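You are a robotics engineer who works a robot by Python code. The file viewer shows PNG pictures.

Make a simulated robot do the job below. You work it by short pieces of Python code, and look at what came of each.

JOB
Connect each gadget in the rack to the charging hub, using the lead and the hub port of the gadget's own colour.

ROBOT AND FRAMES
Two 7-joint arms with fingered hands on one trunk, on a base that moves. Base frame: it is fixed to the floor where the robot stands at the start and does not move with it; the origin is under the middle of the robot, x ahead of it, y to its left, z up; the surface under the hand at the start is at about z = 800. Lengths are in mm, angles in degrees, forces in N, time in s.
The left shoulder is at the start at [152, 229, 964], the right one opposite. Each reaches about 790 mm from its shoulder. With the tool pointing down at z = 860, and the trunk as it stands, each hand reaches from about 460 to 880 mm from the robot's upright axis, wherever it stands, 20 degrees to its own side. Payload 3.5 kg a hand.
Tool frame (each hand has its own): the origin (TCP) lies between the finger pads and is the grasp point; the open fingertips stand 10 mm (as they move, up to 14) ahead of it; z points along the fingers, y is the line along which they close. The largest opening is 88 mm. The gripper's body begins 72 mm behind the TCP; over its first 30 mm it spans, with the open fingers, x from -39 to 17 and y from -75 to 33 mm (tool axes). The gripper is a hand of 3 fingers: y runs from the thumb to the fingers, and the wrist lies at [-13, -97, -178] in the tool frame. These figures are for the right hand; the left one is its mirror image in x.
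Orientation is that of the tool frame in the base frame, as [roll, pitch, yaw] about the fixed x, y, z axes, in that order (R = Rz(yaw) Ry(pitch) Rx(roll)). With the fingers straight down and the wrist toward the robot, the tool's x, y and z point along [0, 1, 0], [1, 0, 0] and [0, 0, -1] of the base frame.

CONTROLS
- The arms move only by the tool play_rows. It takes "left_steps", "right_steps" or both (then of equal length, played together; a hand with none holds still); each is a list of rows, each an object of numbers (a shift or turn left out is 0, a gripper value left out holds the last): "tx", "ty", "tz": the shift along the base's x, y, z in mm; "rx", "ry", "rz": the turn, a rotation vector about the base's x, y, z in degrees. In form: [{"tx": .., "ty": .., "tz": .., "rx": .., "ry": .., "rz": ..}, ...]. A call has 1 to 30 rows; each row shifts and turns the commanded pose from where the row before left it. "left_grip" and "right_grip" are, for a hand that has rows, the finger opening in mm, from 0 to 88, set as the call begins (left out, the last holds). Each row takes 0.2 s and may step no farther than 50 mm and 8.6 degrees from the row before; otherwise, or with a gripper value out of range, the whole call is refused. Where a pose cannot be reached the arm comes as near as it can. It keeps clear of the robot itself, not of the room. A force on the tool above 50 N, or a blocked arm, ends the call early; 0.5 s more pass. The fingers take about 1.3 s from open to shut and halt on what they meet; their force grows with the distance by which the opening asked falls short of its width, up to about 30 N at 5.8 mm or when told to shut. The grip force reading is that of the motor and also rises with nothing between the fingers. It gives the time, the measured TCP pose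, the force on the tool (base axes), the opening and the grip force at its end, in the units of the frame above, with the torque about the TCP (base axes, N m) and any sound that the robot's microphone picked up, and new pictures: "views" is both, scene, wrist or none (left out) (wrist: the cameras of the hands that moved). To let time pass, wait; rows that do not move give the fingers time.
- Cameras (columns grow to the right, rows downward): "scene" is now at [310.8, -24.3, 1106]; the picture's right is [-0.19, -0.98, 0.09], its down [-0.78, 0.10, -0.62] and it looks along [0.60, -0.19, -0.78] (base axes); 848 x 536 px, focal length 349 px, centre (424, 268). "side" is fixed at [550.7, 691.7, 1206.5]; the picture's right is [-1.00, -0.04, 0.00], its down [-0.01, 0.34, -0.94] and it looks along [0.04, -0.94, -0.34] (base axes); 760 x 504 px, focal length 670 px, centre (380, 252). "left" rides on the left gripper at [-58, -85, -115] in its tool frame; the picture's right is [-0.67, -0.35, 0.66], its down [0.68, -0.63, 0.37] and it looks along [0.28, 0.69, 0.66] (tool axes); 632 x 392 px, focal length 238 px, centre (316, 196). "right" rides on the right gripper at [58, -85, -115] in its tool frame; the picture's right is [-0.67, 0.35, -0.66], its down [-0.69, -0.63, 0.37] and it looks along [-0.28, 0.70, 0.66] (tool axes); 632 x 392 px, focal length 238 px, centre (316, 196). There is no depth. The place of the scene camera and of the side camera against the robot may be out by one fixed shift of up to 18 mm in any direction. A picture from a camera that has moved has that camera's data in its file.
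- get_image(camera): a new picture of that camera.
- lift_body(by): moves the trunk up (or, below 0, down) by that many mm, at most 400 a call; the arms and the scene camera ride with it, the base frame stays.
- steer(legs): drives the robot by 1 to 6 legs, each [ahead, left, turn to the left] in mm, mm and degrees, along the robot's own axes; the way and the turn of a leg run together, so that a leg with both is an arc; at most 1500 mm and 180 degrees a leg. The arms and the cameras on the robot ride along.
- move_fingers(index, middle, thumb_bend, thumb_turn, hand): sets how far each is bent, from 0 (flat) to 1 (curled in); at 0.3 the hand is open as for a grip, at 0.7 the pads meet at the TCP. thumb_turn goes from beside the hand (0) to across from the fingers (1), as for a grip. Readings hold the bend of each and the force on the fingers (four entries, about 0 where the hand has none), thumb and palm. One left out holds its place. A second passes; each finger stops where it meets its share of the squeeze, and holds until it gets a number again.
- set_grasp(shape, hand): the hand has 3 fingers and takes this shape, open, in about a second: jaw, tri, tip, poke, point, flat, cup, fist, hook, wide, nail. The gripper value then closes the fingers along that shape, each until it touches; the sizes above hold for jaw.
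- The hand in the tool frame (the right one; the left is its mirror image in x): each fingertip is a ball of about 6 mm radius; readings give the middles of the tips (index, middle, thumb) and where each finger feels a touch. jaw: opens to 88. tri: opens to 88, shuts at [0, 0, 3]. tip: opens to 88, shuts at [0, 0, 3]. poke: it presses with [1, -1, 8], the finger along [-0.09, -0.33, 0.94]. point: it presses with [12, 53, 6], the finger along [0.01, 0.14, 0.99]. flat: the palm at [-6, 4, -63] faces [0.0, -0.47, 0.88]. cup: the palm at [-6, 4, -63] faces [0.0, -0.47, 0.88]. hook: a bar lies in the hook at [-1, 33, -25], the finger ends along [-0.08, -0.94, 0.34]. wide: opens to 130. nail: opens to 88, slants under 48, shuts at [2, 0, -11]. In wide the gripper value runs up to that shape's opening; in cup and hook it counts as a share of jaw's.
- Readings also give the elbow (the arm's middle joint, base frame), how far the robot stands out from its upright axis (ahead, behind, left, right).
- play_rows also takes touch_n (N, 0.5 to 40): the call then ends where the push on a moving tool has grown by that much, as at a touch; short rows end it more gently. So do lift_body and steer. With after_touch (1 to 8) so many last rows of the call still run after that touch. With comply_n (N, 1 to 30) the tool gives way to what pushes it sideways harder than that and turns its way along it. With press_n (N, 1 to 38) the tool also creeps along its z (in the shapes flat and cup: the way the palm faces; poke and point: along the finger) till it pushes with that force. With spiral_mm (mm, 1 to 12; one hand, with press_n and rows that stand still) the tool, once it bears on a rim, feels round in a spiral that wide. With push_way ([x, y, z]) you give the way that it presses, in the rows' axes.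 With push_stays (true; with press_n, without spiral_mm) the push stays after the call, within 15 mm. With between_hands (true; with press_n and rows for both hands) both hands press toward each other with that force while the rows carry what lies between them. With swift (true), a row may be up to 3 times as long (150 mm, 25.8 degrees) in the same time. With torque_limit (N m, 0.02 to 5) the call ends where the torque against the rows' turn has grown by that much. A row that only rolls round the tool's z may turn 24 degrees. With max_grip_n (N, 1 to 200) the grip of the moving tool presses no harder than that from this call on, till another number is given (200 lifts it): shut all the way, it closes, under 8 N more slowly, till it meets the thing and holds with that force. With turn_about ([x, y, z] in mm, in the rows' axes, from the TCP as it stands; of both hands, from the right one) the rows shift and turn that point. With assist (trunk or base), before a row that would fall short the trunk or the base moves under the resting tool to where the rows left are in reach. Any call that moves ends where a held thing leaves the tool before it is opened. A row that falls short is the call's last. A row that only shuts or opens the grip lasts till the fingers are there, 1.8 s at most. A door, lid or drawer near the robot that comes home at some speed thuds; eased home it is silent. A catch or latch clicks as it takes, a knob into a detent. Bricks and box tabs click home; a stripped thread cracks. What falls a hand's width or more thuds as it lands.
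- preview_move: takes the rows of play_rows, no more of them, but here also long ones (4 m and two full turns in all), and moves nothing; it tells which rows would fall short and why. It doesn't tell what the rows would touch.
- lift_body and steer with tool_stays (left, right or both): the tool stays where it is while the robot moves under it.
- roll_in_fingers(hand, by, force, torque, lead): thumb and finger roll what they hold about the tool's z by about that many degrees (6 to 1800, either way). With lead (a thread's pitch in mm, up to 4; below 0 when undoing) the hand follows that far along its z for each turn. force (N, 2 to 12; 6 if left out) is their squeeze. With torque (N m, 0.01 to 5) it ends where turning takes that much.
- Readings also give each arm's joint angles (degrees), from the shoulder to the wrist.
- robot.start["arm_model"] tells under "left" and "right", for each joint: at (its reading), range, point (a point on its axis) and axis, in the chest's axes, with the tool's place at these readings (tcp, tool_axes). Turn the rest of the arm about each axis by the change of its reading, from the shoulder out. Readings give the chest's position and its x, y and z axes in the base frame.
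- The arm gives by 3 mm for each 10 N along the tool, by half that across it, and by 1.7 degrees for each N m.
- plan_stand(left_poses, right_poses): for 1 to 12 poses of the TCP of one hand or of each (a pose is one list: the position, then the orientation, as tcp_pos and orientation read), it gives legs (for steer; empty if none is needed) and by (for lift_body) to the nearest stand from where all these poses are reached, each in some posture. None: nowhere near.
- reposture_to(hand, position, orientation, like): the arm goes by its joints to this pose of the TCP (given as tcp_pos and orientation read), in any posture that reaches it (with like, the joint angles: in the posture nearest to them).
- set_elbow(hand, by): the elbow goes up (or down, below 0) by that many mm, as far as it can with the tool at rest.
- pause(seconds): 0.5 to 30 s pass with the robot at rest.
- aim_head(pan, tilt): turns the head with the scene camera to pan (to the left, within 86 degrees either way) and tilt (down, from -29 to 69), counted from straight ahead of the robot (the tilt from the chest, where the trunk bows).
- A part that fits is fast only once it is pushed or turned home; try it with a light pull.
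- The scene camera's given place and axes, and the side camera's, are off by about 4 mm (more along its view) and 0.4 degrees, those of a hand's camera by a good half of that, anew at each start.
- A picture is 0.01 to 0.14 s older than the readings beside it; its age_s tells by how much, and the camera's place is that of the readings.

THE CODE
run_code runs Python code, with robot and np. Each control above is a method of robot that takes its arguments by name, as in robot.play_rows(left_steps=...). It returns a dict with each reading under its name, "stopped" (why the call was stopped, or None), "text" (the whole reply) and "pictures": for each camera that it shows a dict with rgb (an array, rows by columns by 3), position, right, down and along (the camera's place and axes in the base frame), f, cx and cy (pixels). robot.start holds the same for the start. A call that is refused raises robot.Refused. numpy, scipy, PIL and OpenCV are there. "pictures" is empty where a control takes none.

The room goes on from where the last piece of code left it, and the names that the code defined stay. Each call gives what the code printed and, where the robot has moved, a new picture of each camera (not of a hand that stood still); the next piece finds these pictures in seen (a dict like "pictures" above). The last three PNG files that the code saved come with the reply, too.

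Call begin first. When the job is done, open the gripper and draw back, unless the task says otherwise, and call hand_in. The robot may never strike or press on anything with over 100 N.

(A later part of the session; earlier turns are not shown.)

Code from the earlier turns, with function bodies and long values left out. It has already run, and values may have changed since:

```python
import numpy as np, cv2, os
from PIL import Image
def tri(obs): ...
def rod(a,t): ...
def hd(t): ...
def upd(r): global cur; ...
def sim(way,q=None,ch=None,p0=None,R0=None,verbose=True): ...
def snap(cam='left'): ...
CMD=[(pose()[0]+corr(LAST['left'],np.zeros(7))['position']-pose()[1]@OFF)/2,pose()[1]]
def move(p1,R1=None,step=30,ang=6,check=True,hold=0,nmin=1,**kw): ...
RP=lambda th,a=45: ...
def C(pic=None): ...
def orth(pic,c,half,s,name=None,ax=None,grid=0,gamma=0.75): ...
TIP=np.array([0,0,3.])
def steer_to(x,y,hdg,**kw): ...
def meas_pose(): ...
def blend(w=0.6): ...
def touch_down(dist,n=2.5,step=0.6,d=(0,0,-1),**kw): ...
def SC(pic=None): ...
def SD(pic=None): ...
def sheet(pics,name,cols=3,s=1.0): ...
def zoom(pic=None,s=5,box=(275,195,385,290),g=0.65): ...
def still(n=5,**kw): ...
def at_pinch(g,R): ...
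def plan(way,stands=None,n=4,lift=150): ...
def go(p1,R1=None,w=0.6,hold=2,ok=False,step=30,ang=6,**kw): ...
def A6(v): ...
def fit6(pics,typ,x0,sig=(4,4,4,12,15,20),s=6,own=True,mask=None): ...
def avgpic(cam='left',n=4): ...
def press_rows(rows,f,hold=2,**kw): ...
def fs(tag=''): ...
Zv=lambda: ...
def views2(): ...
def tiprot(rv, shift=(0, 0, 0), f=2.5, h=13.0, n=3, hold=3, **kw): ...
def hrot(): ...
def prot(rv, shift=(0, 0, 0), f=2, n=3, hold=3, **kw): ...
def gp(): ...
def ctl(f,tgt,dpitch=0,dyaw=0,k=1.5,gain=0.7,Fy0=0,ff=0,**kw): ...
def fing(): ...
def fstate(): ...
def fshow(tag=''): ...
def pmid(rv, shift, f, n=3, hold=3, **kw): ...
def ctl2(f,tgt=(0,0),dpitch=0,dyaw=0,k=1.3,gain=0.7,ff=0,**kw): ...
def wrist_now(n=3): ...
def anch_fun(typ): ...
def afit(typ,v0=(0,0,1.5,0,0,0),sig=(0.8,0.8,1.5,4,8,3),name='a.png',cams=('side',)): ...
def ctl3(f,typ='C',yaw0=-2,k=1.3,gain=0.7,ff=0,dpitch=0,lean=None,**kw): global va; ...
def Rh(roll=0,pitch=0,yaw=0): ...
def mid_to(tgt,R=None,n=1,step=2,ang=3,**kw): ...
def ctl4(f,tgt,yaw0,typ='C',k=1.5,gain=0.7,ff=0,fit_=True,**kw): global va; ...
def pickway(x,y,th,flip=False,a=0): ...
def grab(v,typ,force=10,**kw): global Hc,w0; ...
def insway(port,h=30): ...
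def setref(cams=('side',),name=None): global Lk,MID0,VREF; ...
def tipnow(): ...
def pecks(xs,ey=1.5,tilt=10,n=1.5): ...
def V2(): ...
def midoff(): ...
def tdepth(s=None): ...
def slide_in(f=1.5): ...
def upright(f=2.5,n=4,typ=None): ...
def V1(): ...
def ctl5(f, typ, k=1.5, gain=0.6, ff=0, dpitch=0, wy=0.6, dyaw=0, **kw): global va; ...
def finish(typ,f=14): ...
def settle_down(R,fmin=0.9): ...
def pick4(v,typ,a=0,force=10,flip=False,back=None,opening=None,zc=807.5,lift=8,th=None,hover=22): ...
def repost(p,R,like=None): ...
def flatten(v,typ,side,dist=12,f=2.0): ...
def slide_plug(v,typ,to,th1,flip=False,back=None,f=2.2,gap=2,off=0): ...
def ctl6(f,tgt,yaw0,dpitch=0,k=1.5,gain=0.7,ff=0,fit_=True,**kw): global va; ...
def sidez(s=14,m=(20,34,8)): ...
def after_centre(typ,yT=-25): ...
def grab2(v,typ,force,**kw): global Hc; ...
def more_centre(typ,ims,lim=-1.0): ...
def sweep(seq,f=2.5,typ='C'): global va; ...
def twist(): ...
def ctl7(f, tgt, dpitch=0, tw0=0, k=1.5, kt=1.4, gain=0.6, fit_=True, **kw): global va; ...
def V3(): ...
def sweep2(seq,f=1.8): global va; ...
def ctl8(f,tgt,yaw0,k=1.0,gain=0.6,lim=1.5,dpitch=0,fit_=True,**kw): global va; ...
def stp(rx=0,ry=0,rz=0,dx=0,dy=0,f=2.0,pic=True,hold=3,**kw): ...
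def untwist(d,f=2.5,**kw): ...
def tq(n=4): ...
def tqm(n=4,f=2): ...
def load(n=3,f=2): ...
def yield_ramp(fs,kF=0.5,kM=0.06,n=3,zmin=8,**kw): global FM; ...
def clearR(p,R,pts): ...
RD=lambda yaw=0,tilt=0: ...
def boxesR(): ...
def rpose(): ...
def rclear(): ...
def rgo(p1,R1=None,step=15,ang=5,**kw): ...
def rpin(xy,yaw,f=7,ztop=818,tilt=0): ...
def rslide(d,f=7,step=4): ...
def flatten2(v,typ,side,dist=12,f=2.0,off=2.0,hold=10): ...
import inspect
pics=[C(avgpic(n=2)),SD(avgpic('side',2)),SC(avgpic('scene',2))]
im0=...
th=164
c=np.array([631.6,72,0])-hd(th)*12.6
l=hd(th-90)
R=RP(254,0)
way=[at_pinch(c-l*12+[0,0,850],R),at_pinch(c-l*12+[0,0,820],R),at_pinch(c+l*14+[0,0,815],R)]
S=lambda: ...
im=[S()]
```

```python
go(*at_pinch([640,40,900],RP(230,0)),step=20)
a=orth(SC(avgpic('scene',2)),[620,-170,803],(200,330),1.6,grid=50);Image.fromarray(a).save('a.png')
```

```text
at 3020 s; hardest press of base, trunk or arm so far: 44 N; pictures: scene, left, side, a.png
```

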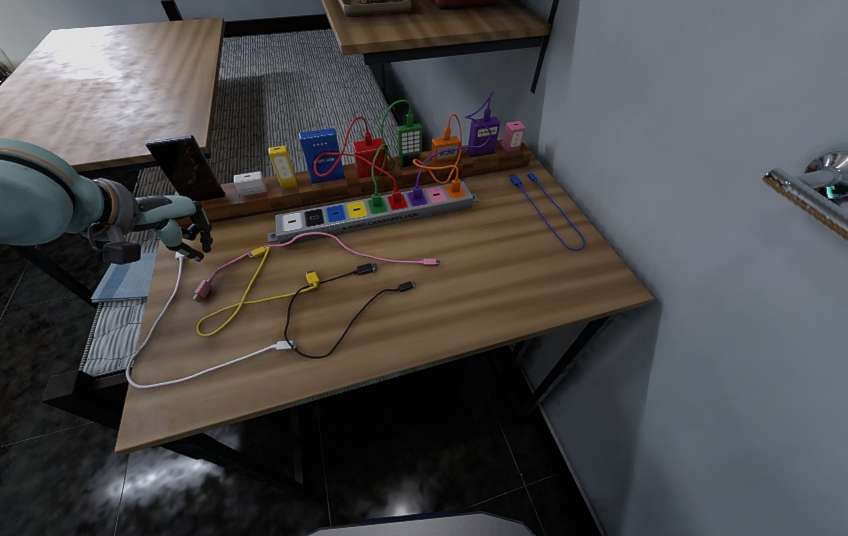

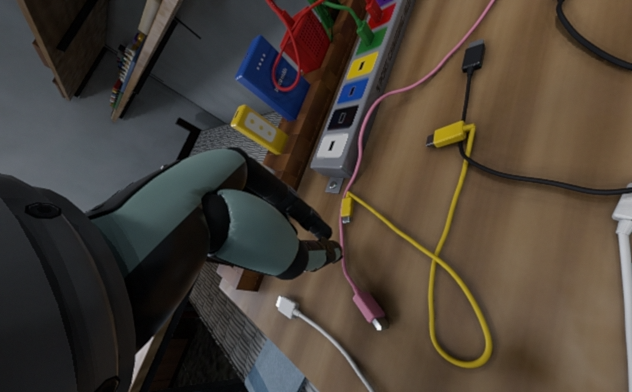

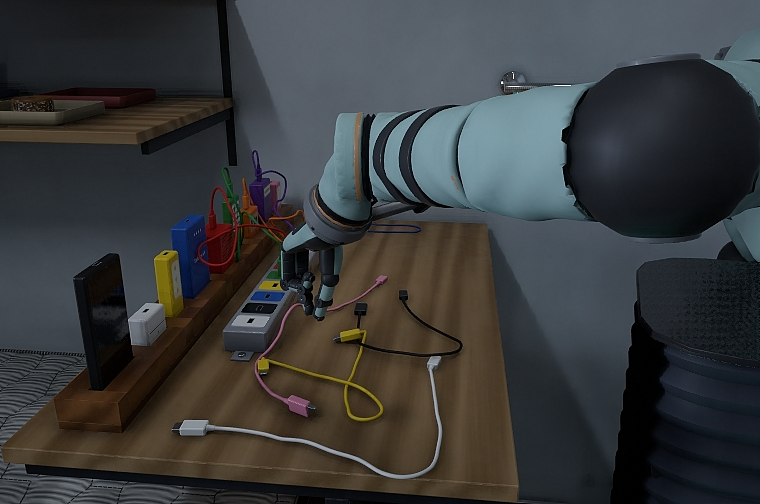

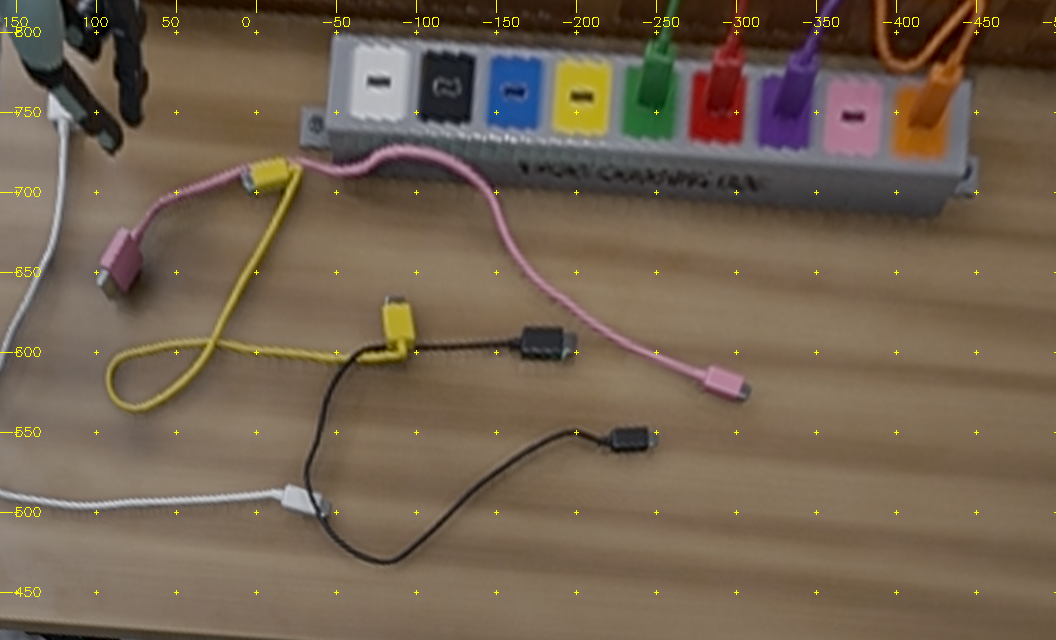

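```python
def layway(c,a_,yaw,a0=0):
    c=np.array(c,float);a_=np.array(a_,float);d=(a_-c)/np.linalg.norm(a_-c);L=np.linalg.norm(a_-c)
    P=[(0,1290),(40,1262),(90,1238),(140,1185),(240,1085),(340,975),(420,880),(L,825)]
    return [at_pinch([*(c+d*s),z],RP(yaw,a0*(1-s/L))) for s,z in P]
for c,a_ in (((690,-10),(600,-460)),((670,60),(640,-400))):
  for yaw,a0 in ((255,0),(255,-30),(255,30)):
    print(c,a_,yaw,a0)
    plan(layway(c,a_,yaw,a0),stands=['here',(100,-125,-20),(105,-125,-35),(100,-160,-20),(100,-170,-35)],n=2)
```

```text
(690, -10) (600, -460) 255 0
   (23, (105, -125, -35), array([ 135.,  101.,  -75.,   94.,  141., -134.,   88.]), array([ 95.,  23., -93.,  74.,  79., -88., 128.]))
   (20, (100, -125, -20), array([ 130.,   80.,  -75.,   83.,  133., -117.,   75.]), array([ 99.,  -3., -92.,  44.,  80., -76., 107.]))
(690, -10) (600, -460) 255 -30
   (20, (100, -125, -20), array([ 130.,   71.,  -75.,   87.,  128., -141.,   82.]), array([ 95.,  -3., -84.,  44.,  74., -80., 106.]))
   (14, (105, -125, -35), array([ 156.,   92., -105.,  100.,  137., -145.,   88.]), array([ 101.,   22., -103.,   74.,   84.,  -80.,  129.]))
(690, -10) (600, -460) 255 30
   (20, (100, -125, -20), array([124.,  91., -75.,  83., 142., -93.,  69.]), array([102.,  -3., -98.,  44.,  86., -73., 107.]))
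   (20, (105, -125, -35), array([ 130.,  113.,  -75.,   92.,  144., -106.,   78.]), array([ 98.,  23., -98.,  74.,  82., -83., 129.]))
(670, 60) (640, -400) 255 0
   (27, (100, -125, -20), array([ 131.,   91.,  -75.,   87.,  137., -120.,   71.]), array([ 96.,  12., -92.,  61.,  77., -76., 109.]))
   (16, (105, -125, -35), array([ 139.,  110.,  -75.,   96.,  148., -142.,   87.]), array([ 95.,  36., -96.,  85.,  77., -83., 128.]))
(670, 60) (640, -400) 255 -30
   (23, (100, -125, -20), array([ 131.,   83.,  -75.,   95.,  130., -141.,   78.]), array([ 92.,  12., -84.,  61.,  71., -82., 108.]))
(670, 60) (640, -400) 255 30
   (18, (100, -125, -20), array([ 101.,   97.,  -45.,   83.,  146., -105.,   71.]), array([ 90.,  11., -80.,  61.,  69., -84., 107.]))
   (13, (105, -125, -35), array([ 134.,  120.,  -75.,   91.,  151., -116.,   77.]), array([  99.,   35., -102.,   85.,   78.,  -79.,  129.]))
at 3020 s; hardest press of base, trunk or arm so far: 44 N; pictures: none, as the robot has not moved
```

```python
go(*at_pinch([688,65,856],RP(165,0)),step=15,left_grip=24)
pics=[C(avgpic(n=2)),SD(avgpic('side',2)),SC(avgpic('scene',2))]
v,im=fit6(pics,'A',[638,88,809.5,152,0,110],sig=(5,5,3,10,10,15))
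v,im=fit6(pics,'A',v,sig=(3,3,3,10,10,15))
sheet(im,'a.png',3)
```

```text
fit6 [640.15  86.46 808.51 154.2   -6.99 108.01] sd [0.08 0.22 0.43 0.78 0.77 0.34] shifts [-0.09 -0.5   0.83 -0.03  0.32 -0.34]
fit6 [640.42  85.24 809.71 153.87  -5.6  102.85] sd [0.07 0.19 0.38 0.78 0.75 0.27] shifts [-0.15  0.06 -0.33 -0.72  1.26 -0.45]
at 3024 s; hardest press of base, trunk or arm so far: 44 N; pictures: scene, left, side, a.png
```

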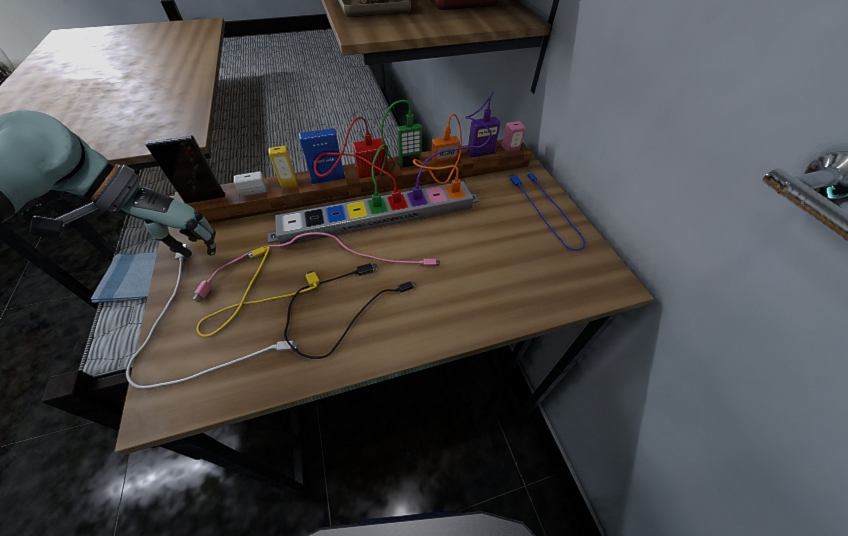

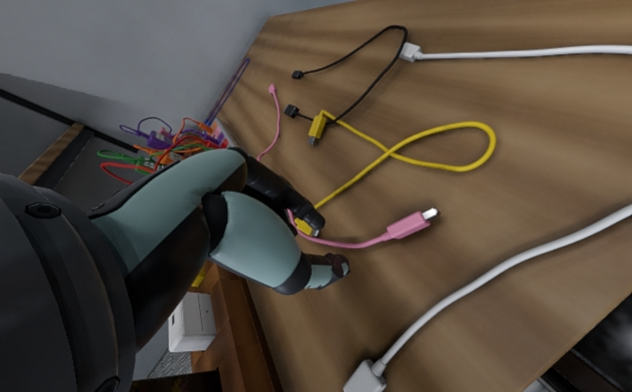

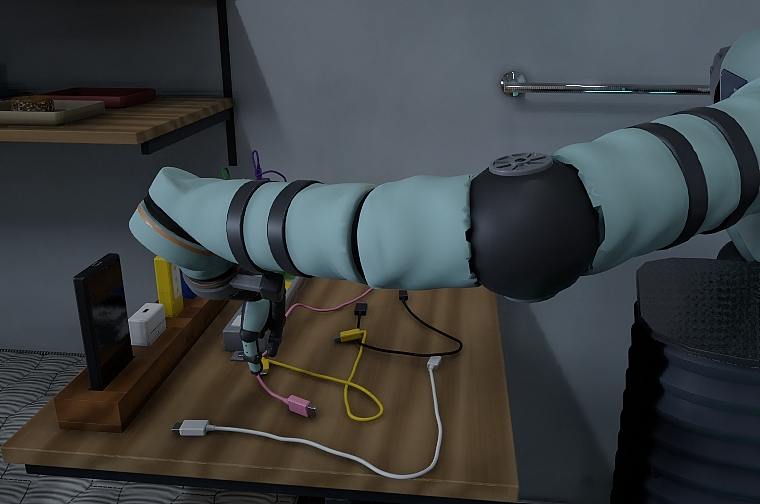

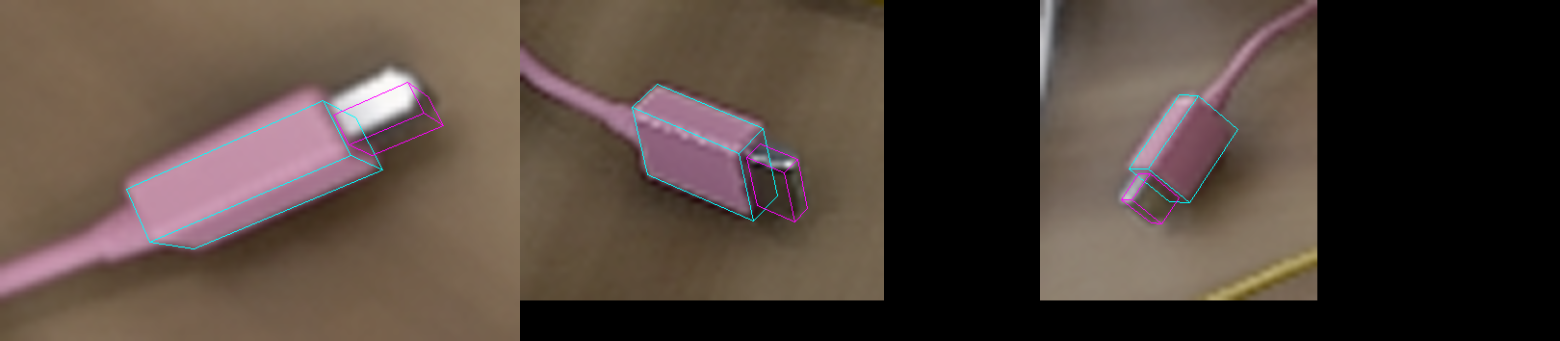

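```python
g=np.array([v[0],v[1],809.5])-hd(v[3])*13;R=RP(162,0)
go(*at_pinch(g+[0,0,30],R),left_grip=22,step=12)
go(*at_pinch(g+[0,0,14],R),step=5,w=0.4);still(2)
r=touch_down(14,n=2.5,step=0.8);zz=(meas_pose()[0]+R@TIP)[2];print(r['stopped'],zz);im=[Zv()]
assert zz<812
still(12,left_grip=0,max_grip_n=9);fs('shut');im.append(Zv());blend(0.7)
go(CMD[0]+[0,0,14],step=4);fs('lift');im.append(Zv())
assert cur['left_finger forces'][0]>3
go(*at_pinch([670,50,900],RP(170,0)),step=10);fs()
go(*at_pinch([675,-20,1000],RP(205,0)),step=15);fs()
sheet(im,'a.png',3)
```

```text
None 808.2249660200231
shut t 3034.0 ff 7.7 7.7 gf 9.0 w 7.7 tips [-0.8, 9.1, 3.1] [-0.1, -7.6, 2.3] bend [0.67, 1.0, 0.68, 1.0]
lift t 3035.3 ff 7.6 7.8 gf 9.5 w 7.7 tips [-0.8, 9.1, 3.1] [-0.1, -7.6, 2.3] bend [0.67, 1.0, 0.68, 1.0]
 t 3038.4 ff 7.7 7.7 gf 9.2 w 7.7 tips [-0.8, 9.1, 3.1] [-0.1, -7.6, 2.3] bend [0.67, 1.0, 0.68, 1.0]
 t 3041.4 ff 7.6 7.6 gf 9.2 w 7.0 tips [-0.8, 9.1, 3.1] [1.2, -7.8, 2.0] bend [0.67, 1.0, 0.68, 1.0]
at 3041 s; hardest press of base, trunk or arm so far: 44 N; pictures: scene, left, side, a.png
```

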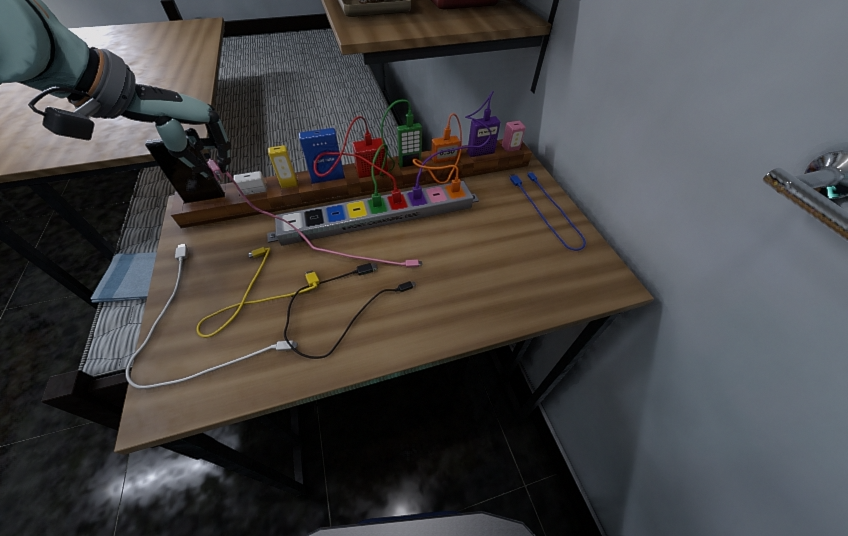

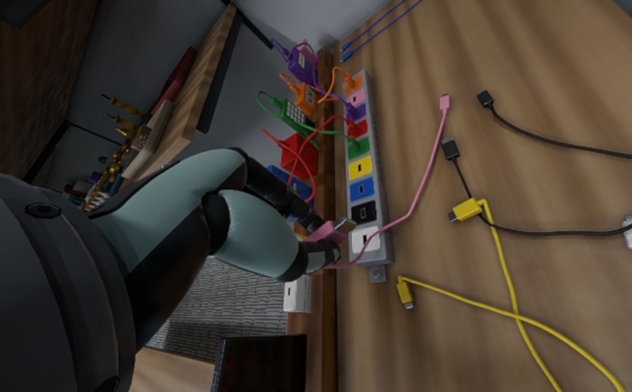

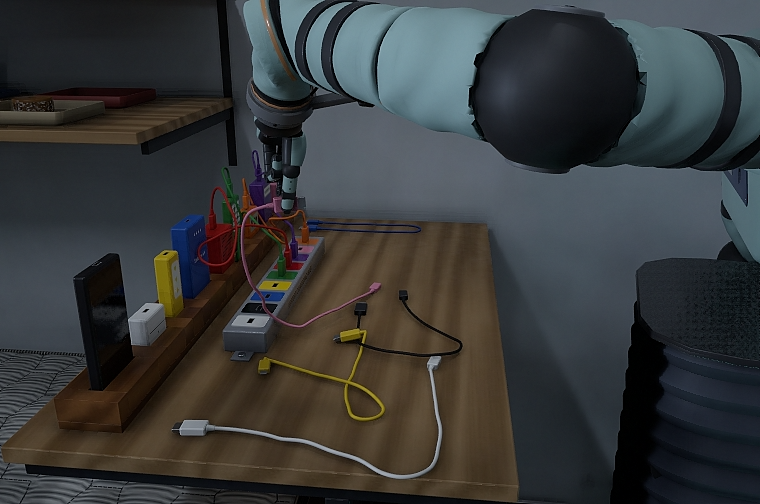

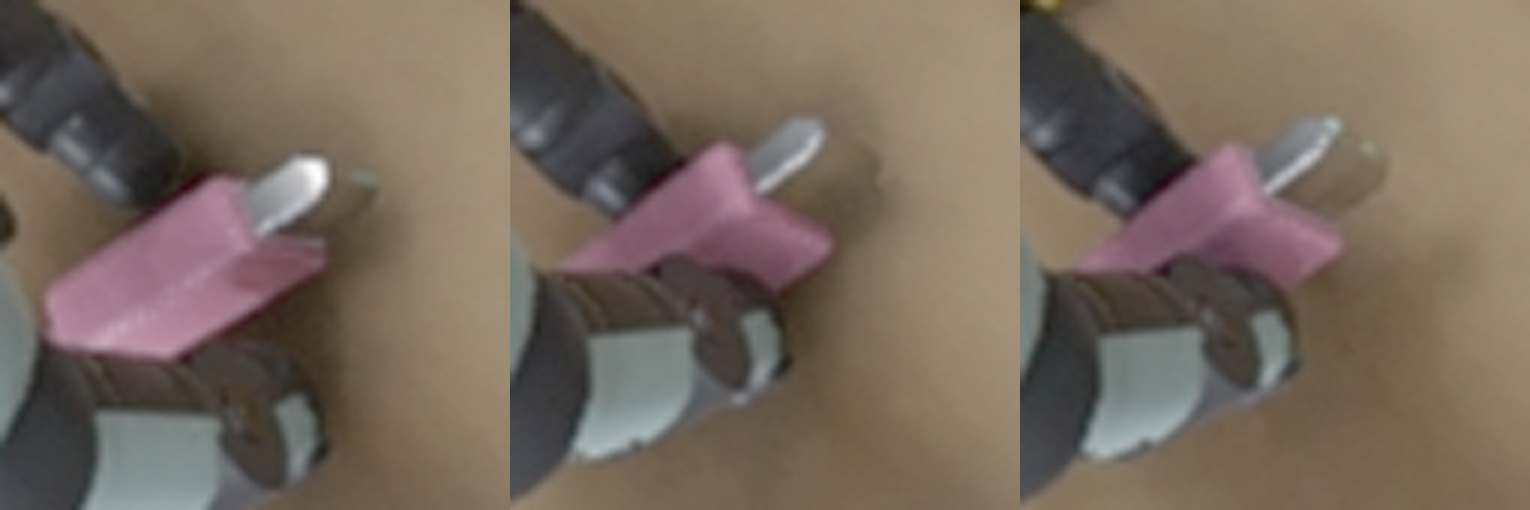

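```python
go(*at_pinch([665,-90,1020],RP(235,15)),step=15)
steer_to(100,-125,-20,tool_stays='left');fs()
way=layway((688,-25),(605,-462),255,30)
print(sim([at_pinch([675,-70,1150],RP(250,30))]+way,verbose=True))
```

```text
steer None [101.8, -124.5, -20.1] [566.0, 259.0, 567.0, 367.0]
 t 3046.3 ff 7.9 8.0 gf 8.6 w 5.7 tips [-0.8, 9.1, 3.1] [-0.2, -7.6, 2.3] bend [0.67, 1.0, 0.69, 1.0]
   [ 675.51  -68.59 1152.6 ] q [ 99.  93. -65. 106. 125. -67.  69.] err 0.0 elb [ 454.  281. 1223.] (177.0, 'blue', 'h12')
   [ 688.39  -23.55 1292.6 ] q [116.  88. -63.  84. 139. -96.  75.] err 0.0 elb [ 460.  255. 1261.] (177.0, 'blue', 'h12')
   [ 680.89  -62.97 1264.67] q [115.  86. -64.  91. 133. -92.  80.] err 0.0 elb [ 469.  245. 1260.] (177.0, 'blue', 'h12')
   [ 671.52 -112.24 1240.74] q [116.  80. -66.  95. 127. -90.  87.] err 0.0 elb [ 485.  220. 1264.] (177.0, 'blue', 'h12')
   [ 662.15 -161.52 1187.81] q [114.  74. -69. 102. 117. -86.  95.] err 0.0 elb [ 504.  194. 1257.] (177.0, 'blue', 'h12')
   [ 643.4  -260.09 1087.91] q [112.  56. -78. 102. 101. -85. 110.] err 0.0 elb [ 539.  103. 1239.] (177.0, 'blue', 'h12')
   [ 624.65 -358.67  977.98] q [109.  32. -85.  87.  90. -85. 117.] err 0.0 elb [ 542.  -16. 1192.] (149.8, 'hub', 'h12')
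   [ 609.65 -437.54  883.  ] q [103.   8. -90.  60.  84. -82. 112.] err 0.0 elb [ 497. -117. 1126.] (67.9, 'hub', 'h12')
   [ 605. -462.  828.] q [ 99.  -4. -91.  41.  81. -76. 104.] err 0.1 elb [ 456. -154. 1083.] (31.0, 'table', 'h12')
(array([ 98.74,  -4.1 , -91.46,  40.7 ,  80.52, -75.66, 104.47]), np.float64(0.07458895908777816), (31.0, 'table', 'h12'))
at 3046 s; hardest press of base, trunk or arm so far: 44 N; pictures: scene, right, left, side
```

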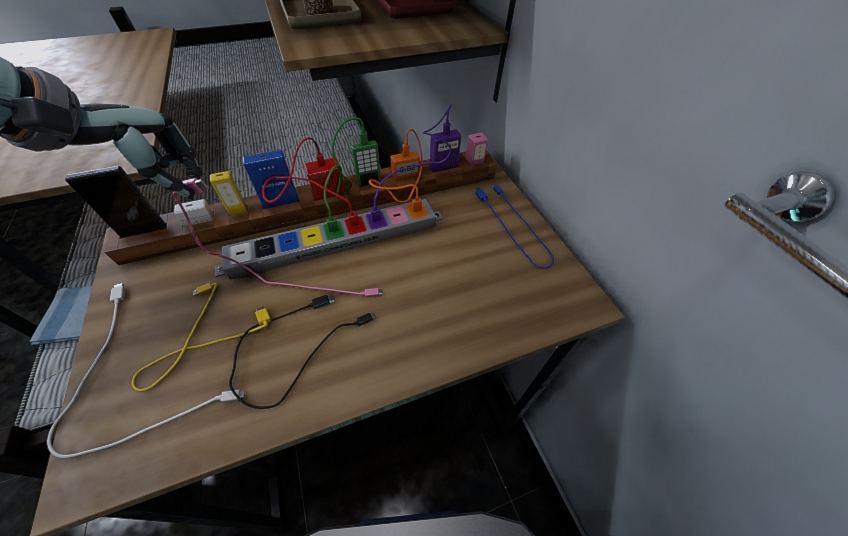

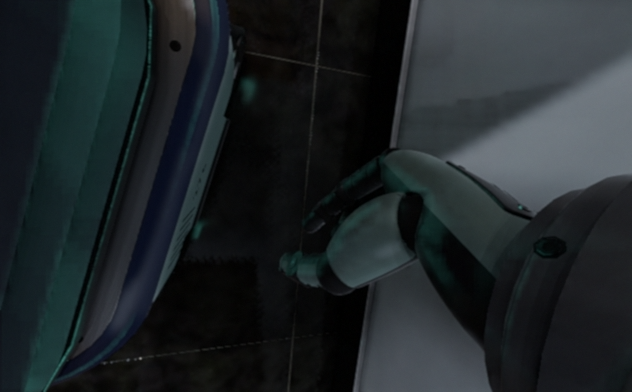

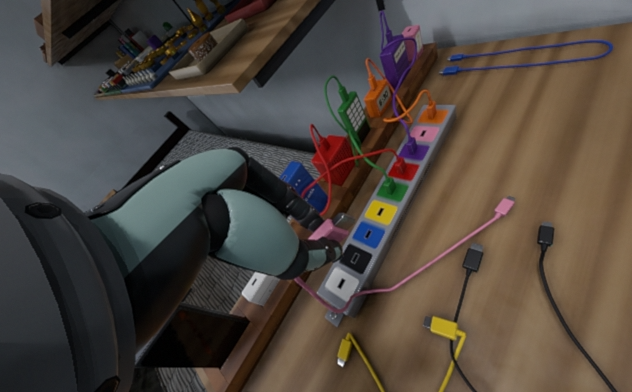

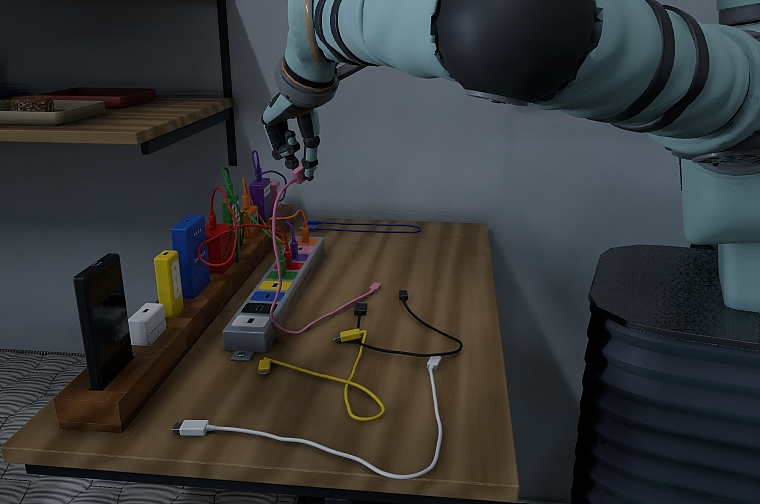

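```python
go(*at_pinch([665,-100,1150],RP(250,35)),step=15);im=[snap('side')['rgb']]
go(*at_pinch([668,-110,1240],RP(255,35)),step=10);im.append(snap('side')['rgb'])
go(*at_pinch([668,-110,1290],RP(255,35)),step=6);still(10);fs();im.append(snap('side')['rgb'])
sheet([cv2.resize(((i[:420,180:440]/255.)**0.7*255).astype(np.uint8),None,fx=2,fy=2) for i in im],'a.png',3)
```

```text
t 3057.0 ff 8.0 8.0 gf 8.8 w 5.8 tips [-0.8, 9.1, 3.1] [0.2, -8.3, 2.3] bend [0.67, 1.0, 0.69, 1.0]
at 3057 s; hardest press of base, trunk or arm so far: 44 N; pictures: scene, left, side, a.png
```

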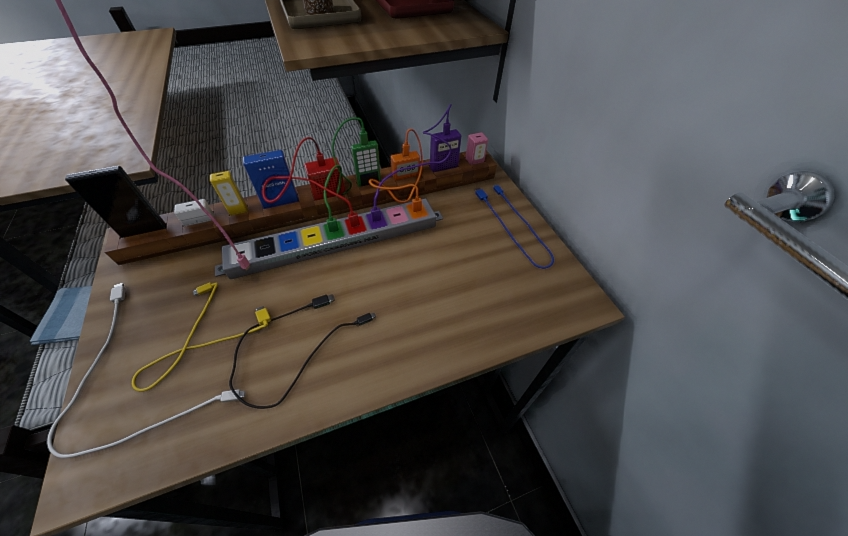

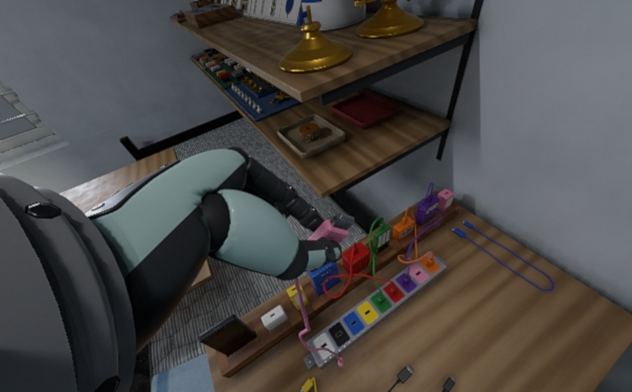

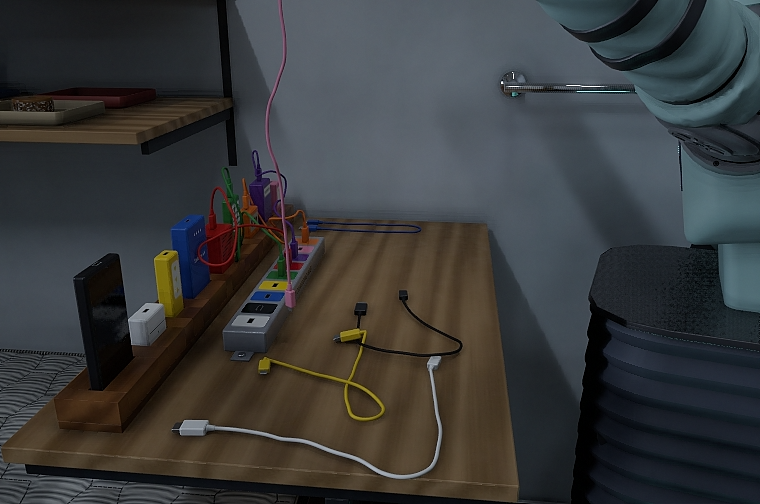

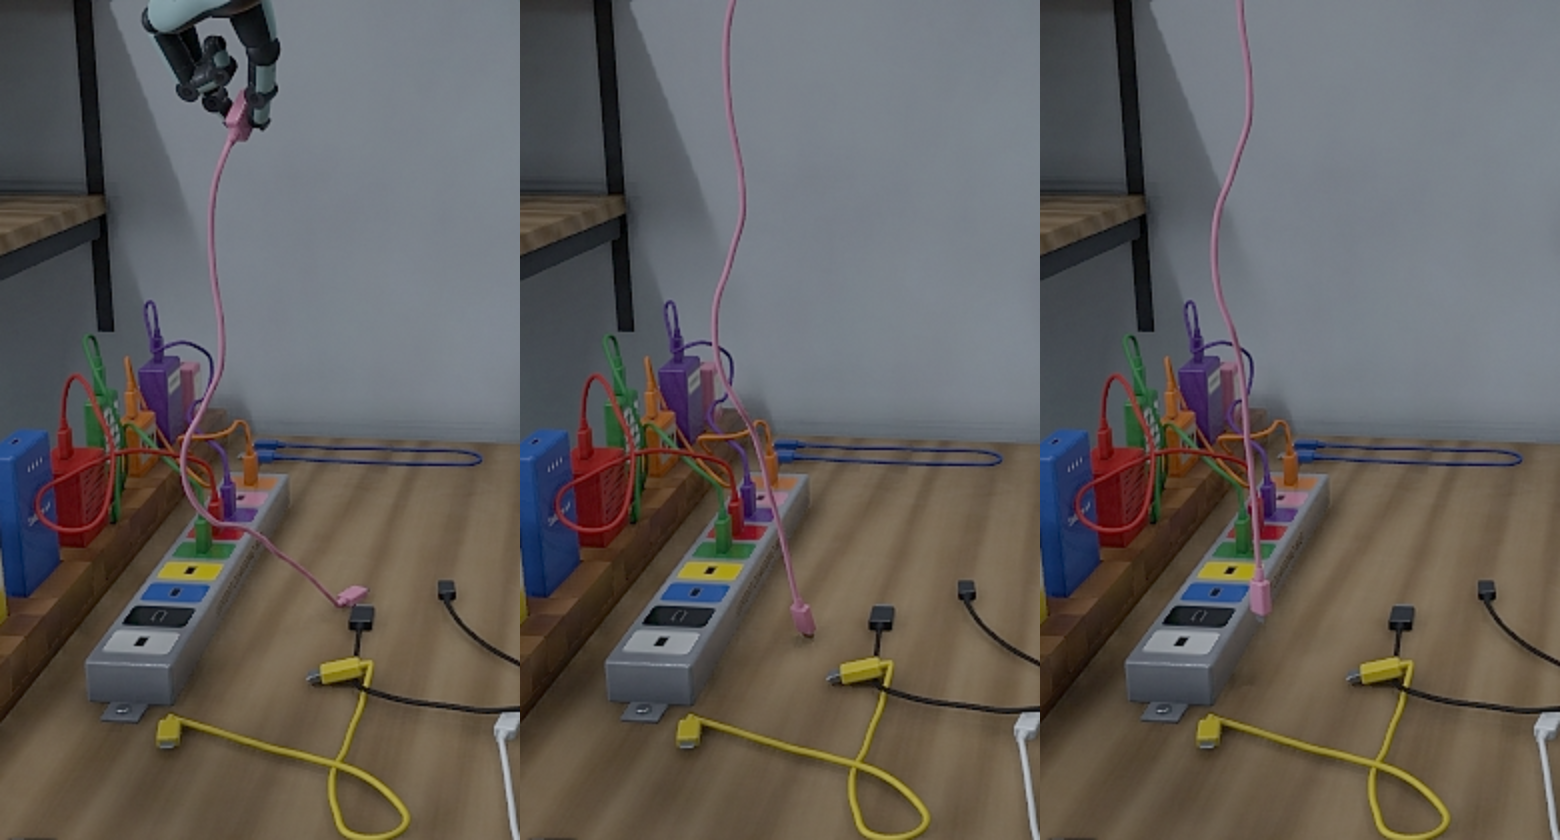

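```python
ps=SD(avgpic('side',2));pc=SC(avgpic('scene',2));pw=C(avgpic(n=2))
print(tri([(ps,291,310),(pc,248,271)]),tri([(ps,291,310),(pw,341,366)]))
sheet([zoom(ps,8,(265,270,315,320),0.6),zoom(pc,8,(220,235,270,285),0.6),zoom(pw,8,(315,335,365,385),0.6),Zv()],'a.png',4)
```

```text
(array([685.04, -88.45, 841.98]), [array([1.6, 1.5]), array([-0.3, -1.8])]) (array([685.69, -88.34, 843.99]), [array([1.1, 0.1]), array([-0.5, -0.6])])
at 3057 s; hardest press of base, trunk or arm so far: 44 N; pictures: a.png
```

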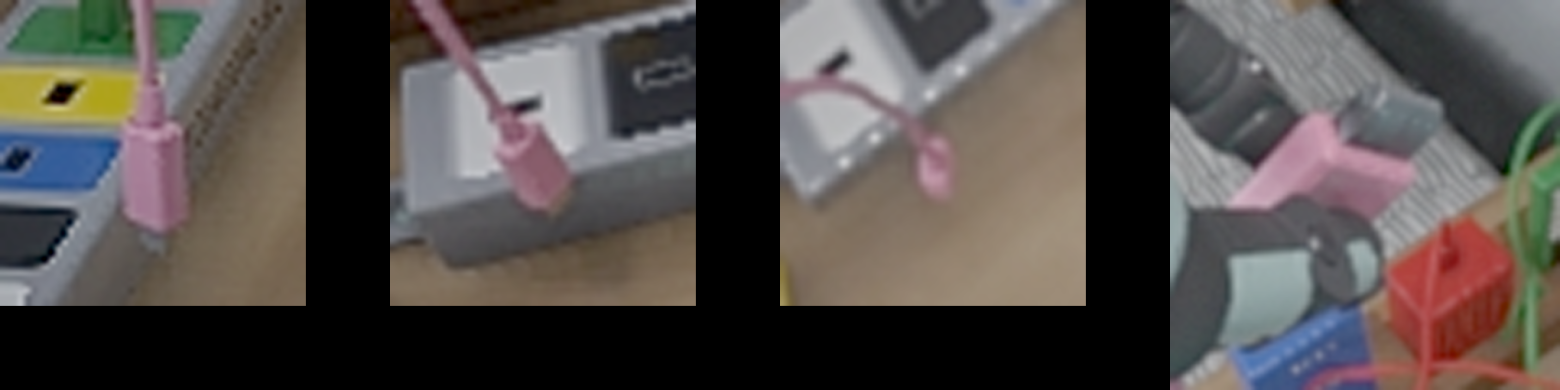

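```python
c=np.array([662.,-50]);d=np.array([-0.17,-0.985]);d/=np.linalg.norm(d)
go(*at_pinch([*c,1285],RP(257,35)),step=8);still(12)
go(*at_pinch([*c,1247],RP(257,35)),step=6);im=[snap('side')['rgb']]
for s,z,a_ in ((40,1240,35),(90,1217,33),(140,1162,30),(240,1060,22),(340,950,12)):
    go(*at_pinch([*(c+d*s),z],RP(257,a_)),step=15,hold=0)
    if s in (140,340): im.append(snap('side')['rgb'])
fs()
sheet([cv2.resize(((i[:420,180:440]/255.)**0.7*255).astype(np.uint8),None,fx=2,fy=2) for i in im],'a.png',3)
```

```text
t 3074.4 ff 7.8 7.8 gf 9.3 w 5.3 tips [-0.8, 9.1, 3.1] [0.0, -8.2, 3.0] bend [0.68, 1.0, 0.69, 1.0]
at 3074 s; hardest press of base, trunk or arm so far: 44 N; pictures: scene, left, side, a.png
```

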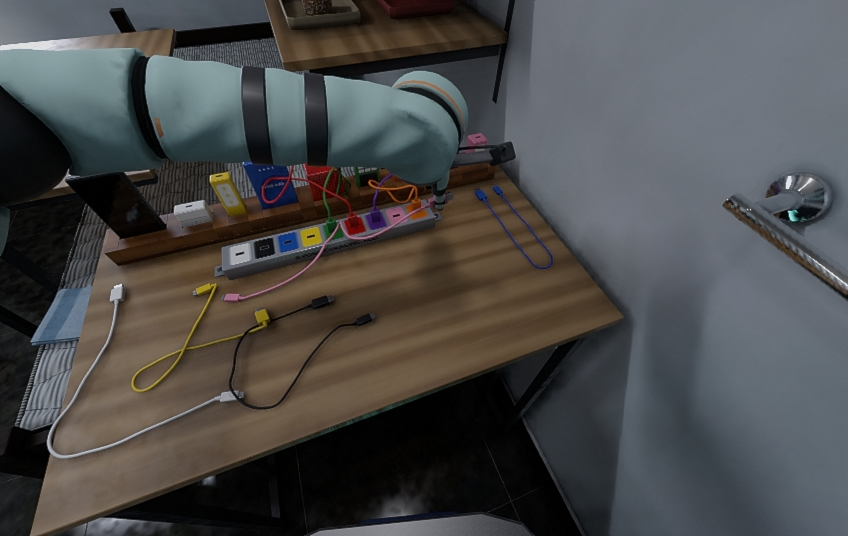

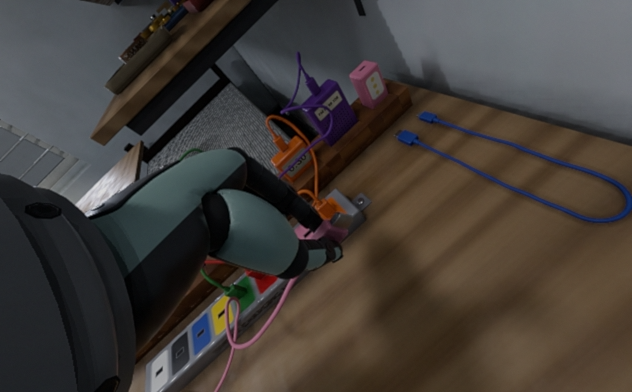

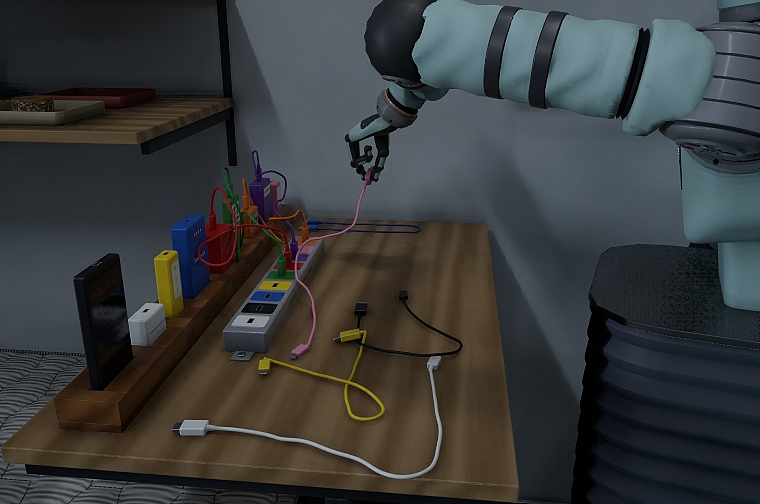

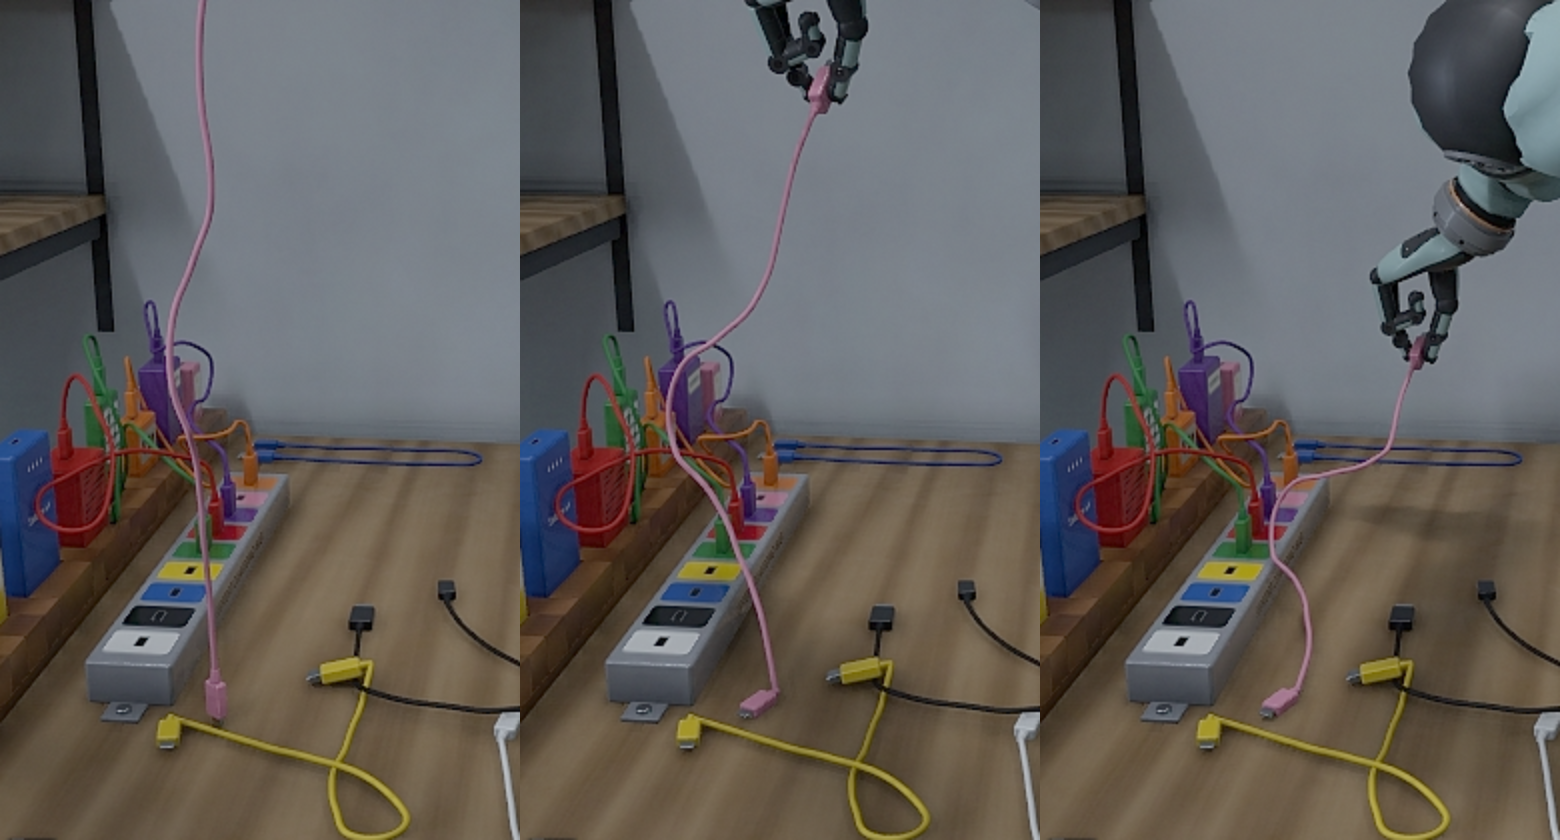

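```python
th=252;Rr=rod(hd(th),np.radians(15))@RP(th,0)
way=[at_pinch([575,-455,870],RP(th,3)),at_pinch([560,-475,830],Rr),at_pinch([560,-475,810],Rr)]
print(sim(way,verbose=True))
go(*way[0],step=12);go(*way[1],step=8);fs()
Image.fromarray(zoom(snap('side'),4,(250,160,480,380),0.65)).save('a.png')
```

```text
[ 575.05 -454.85  873.  ] q [103.   6. -90.  62.  82. -80. 115.] err 0.0 elb [ 489. -126. 1122.] (76.0, 'table', 'h12')
   [ 559.26 -474.76  832.9 ] q [ 101.   -4. -100.   59.   67.  -83.  130.] err 0.1 elb [ 455. -157. 1095.] (34.8, 'table', 'h11')
   [ 559.26 -474.76  812.9 ] q [  99.   -6. -101.   56.   65.  -81.  130.] err 0.1 elb [ 449. -160. 1081.] (14.8, 'table', 'h11')
(array([  99.05,   -5.73, -101.18,   55.86,   65.05,  -81.25,  130.25]), np.float64(0.09815321550871965), (14.8, 'table', 'h11'))
 t 3079.9 ff 7.8 7.8 gf 9.0 w 5.3 tips [-0.8, 9.1, 3.1] [0.0, -8.2, 3.0] bend [0.68, 1.0, 0.69, 1.0]
at 3080 s; hardest press of base, trunk or arm so far: 44 N; pictures: scene, left, side, a.png
```

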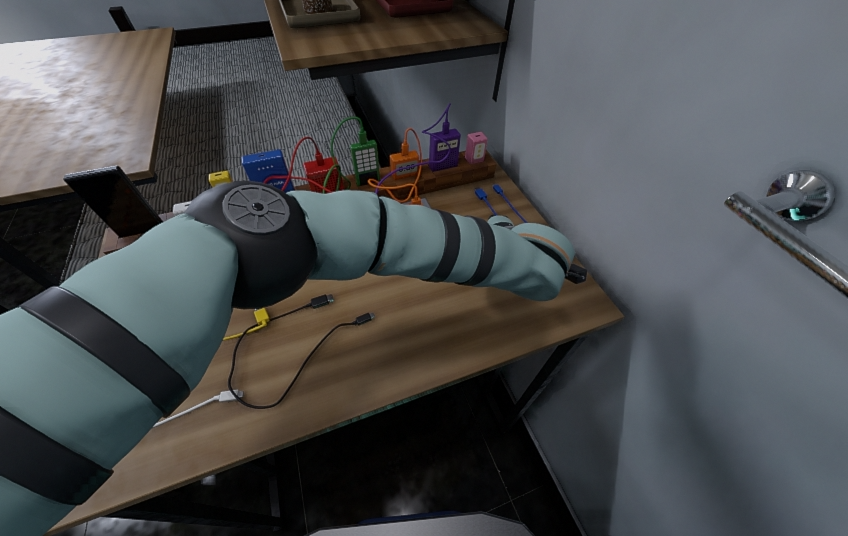

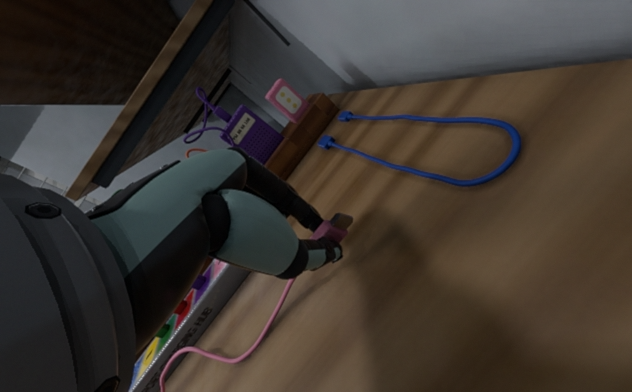

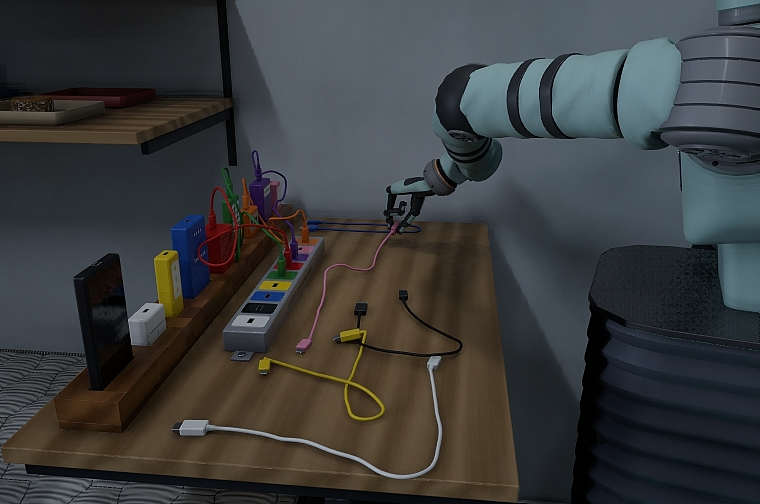

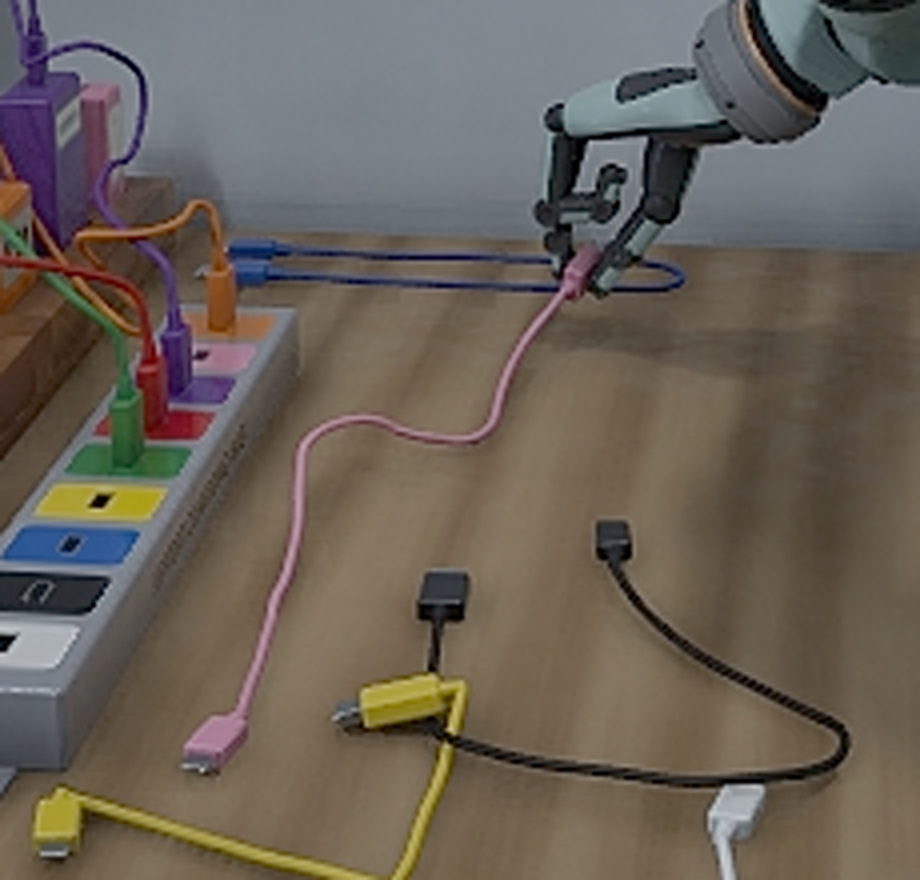

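```python
r=touch_down(24,n=1.5,step=0.8);print(r['stopped'],(meas_pose()[0]+Rr@TIP).round(1));im=[Zv()]
blend(1.0);move(CMD[0]+[0,0,5],step=1,hold=3,check=False,left_grip=28,max_grip_n=200,views='wrist');im.append(Zv())
go(CMD[0]+[0,0,30],step=6);im.append(Zv())
go(*at_pinch([568,-435,856],RP(th,0)),step=10)
sheet(im,'a.png',3)
Image.fromarray(zoom(snap('side'),4,(250,160,480,380),0.65)).save('b.png')
```

```text
stopped in row 29 (left hand): the force on the tool changed by as much as was asked; the commanded pose now lies on the row's line, as far along as the tool got [ 560.  -474.4  810.3]
at 3091 s; hardest press of base, trunk or arm so far: 44 N; pictures: scene, left, side, a.png, b.png
```

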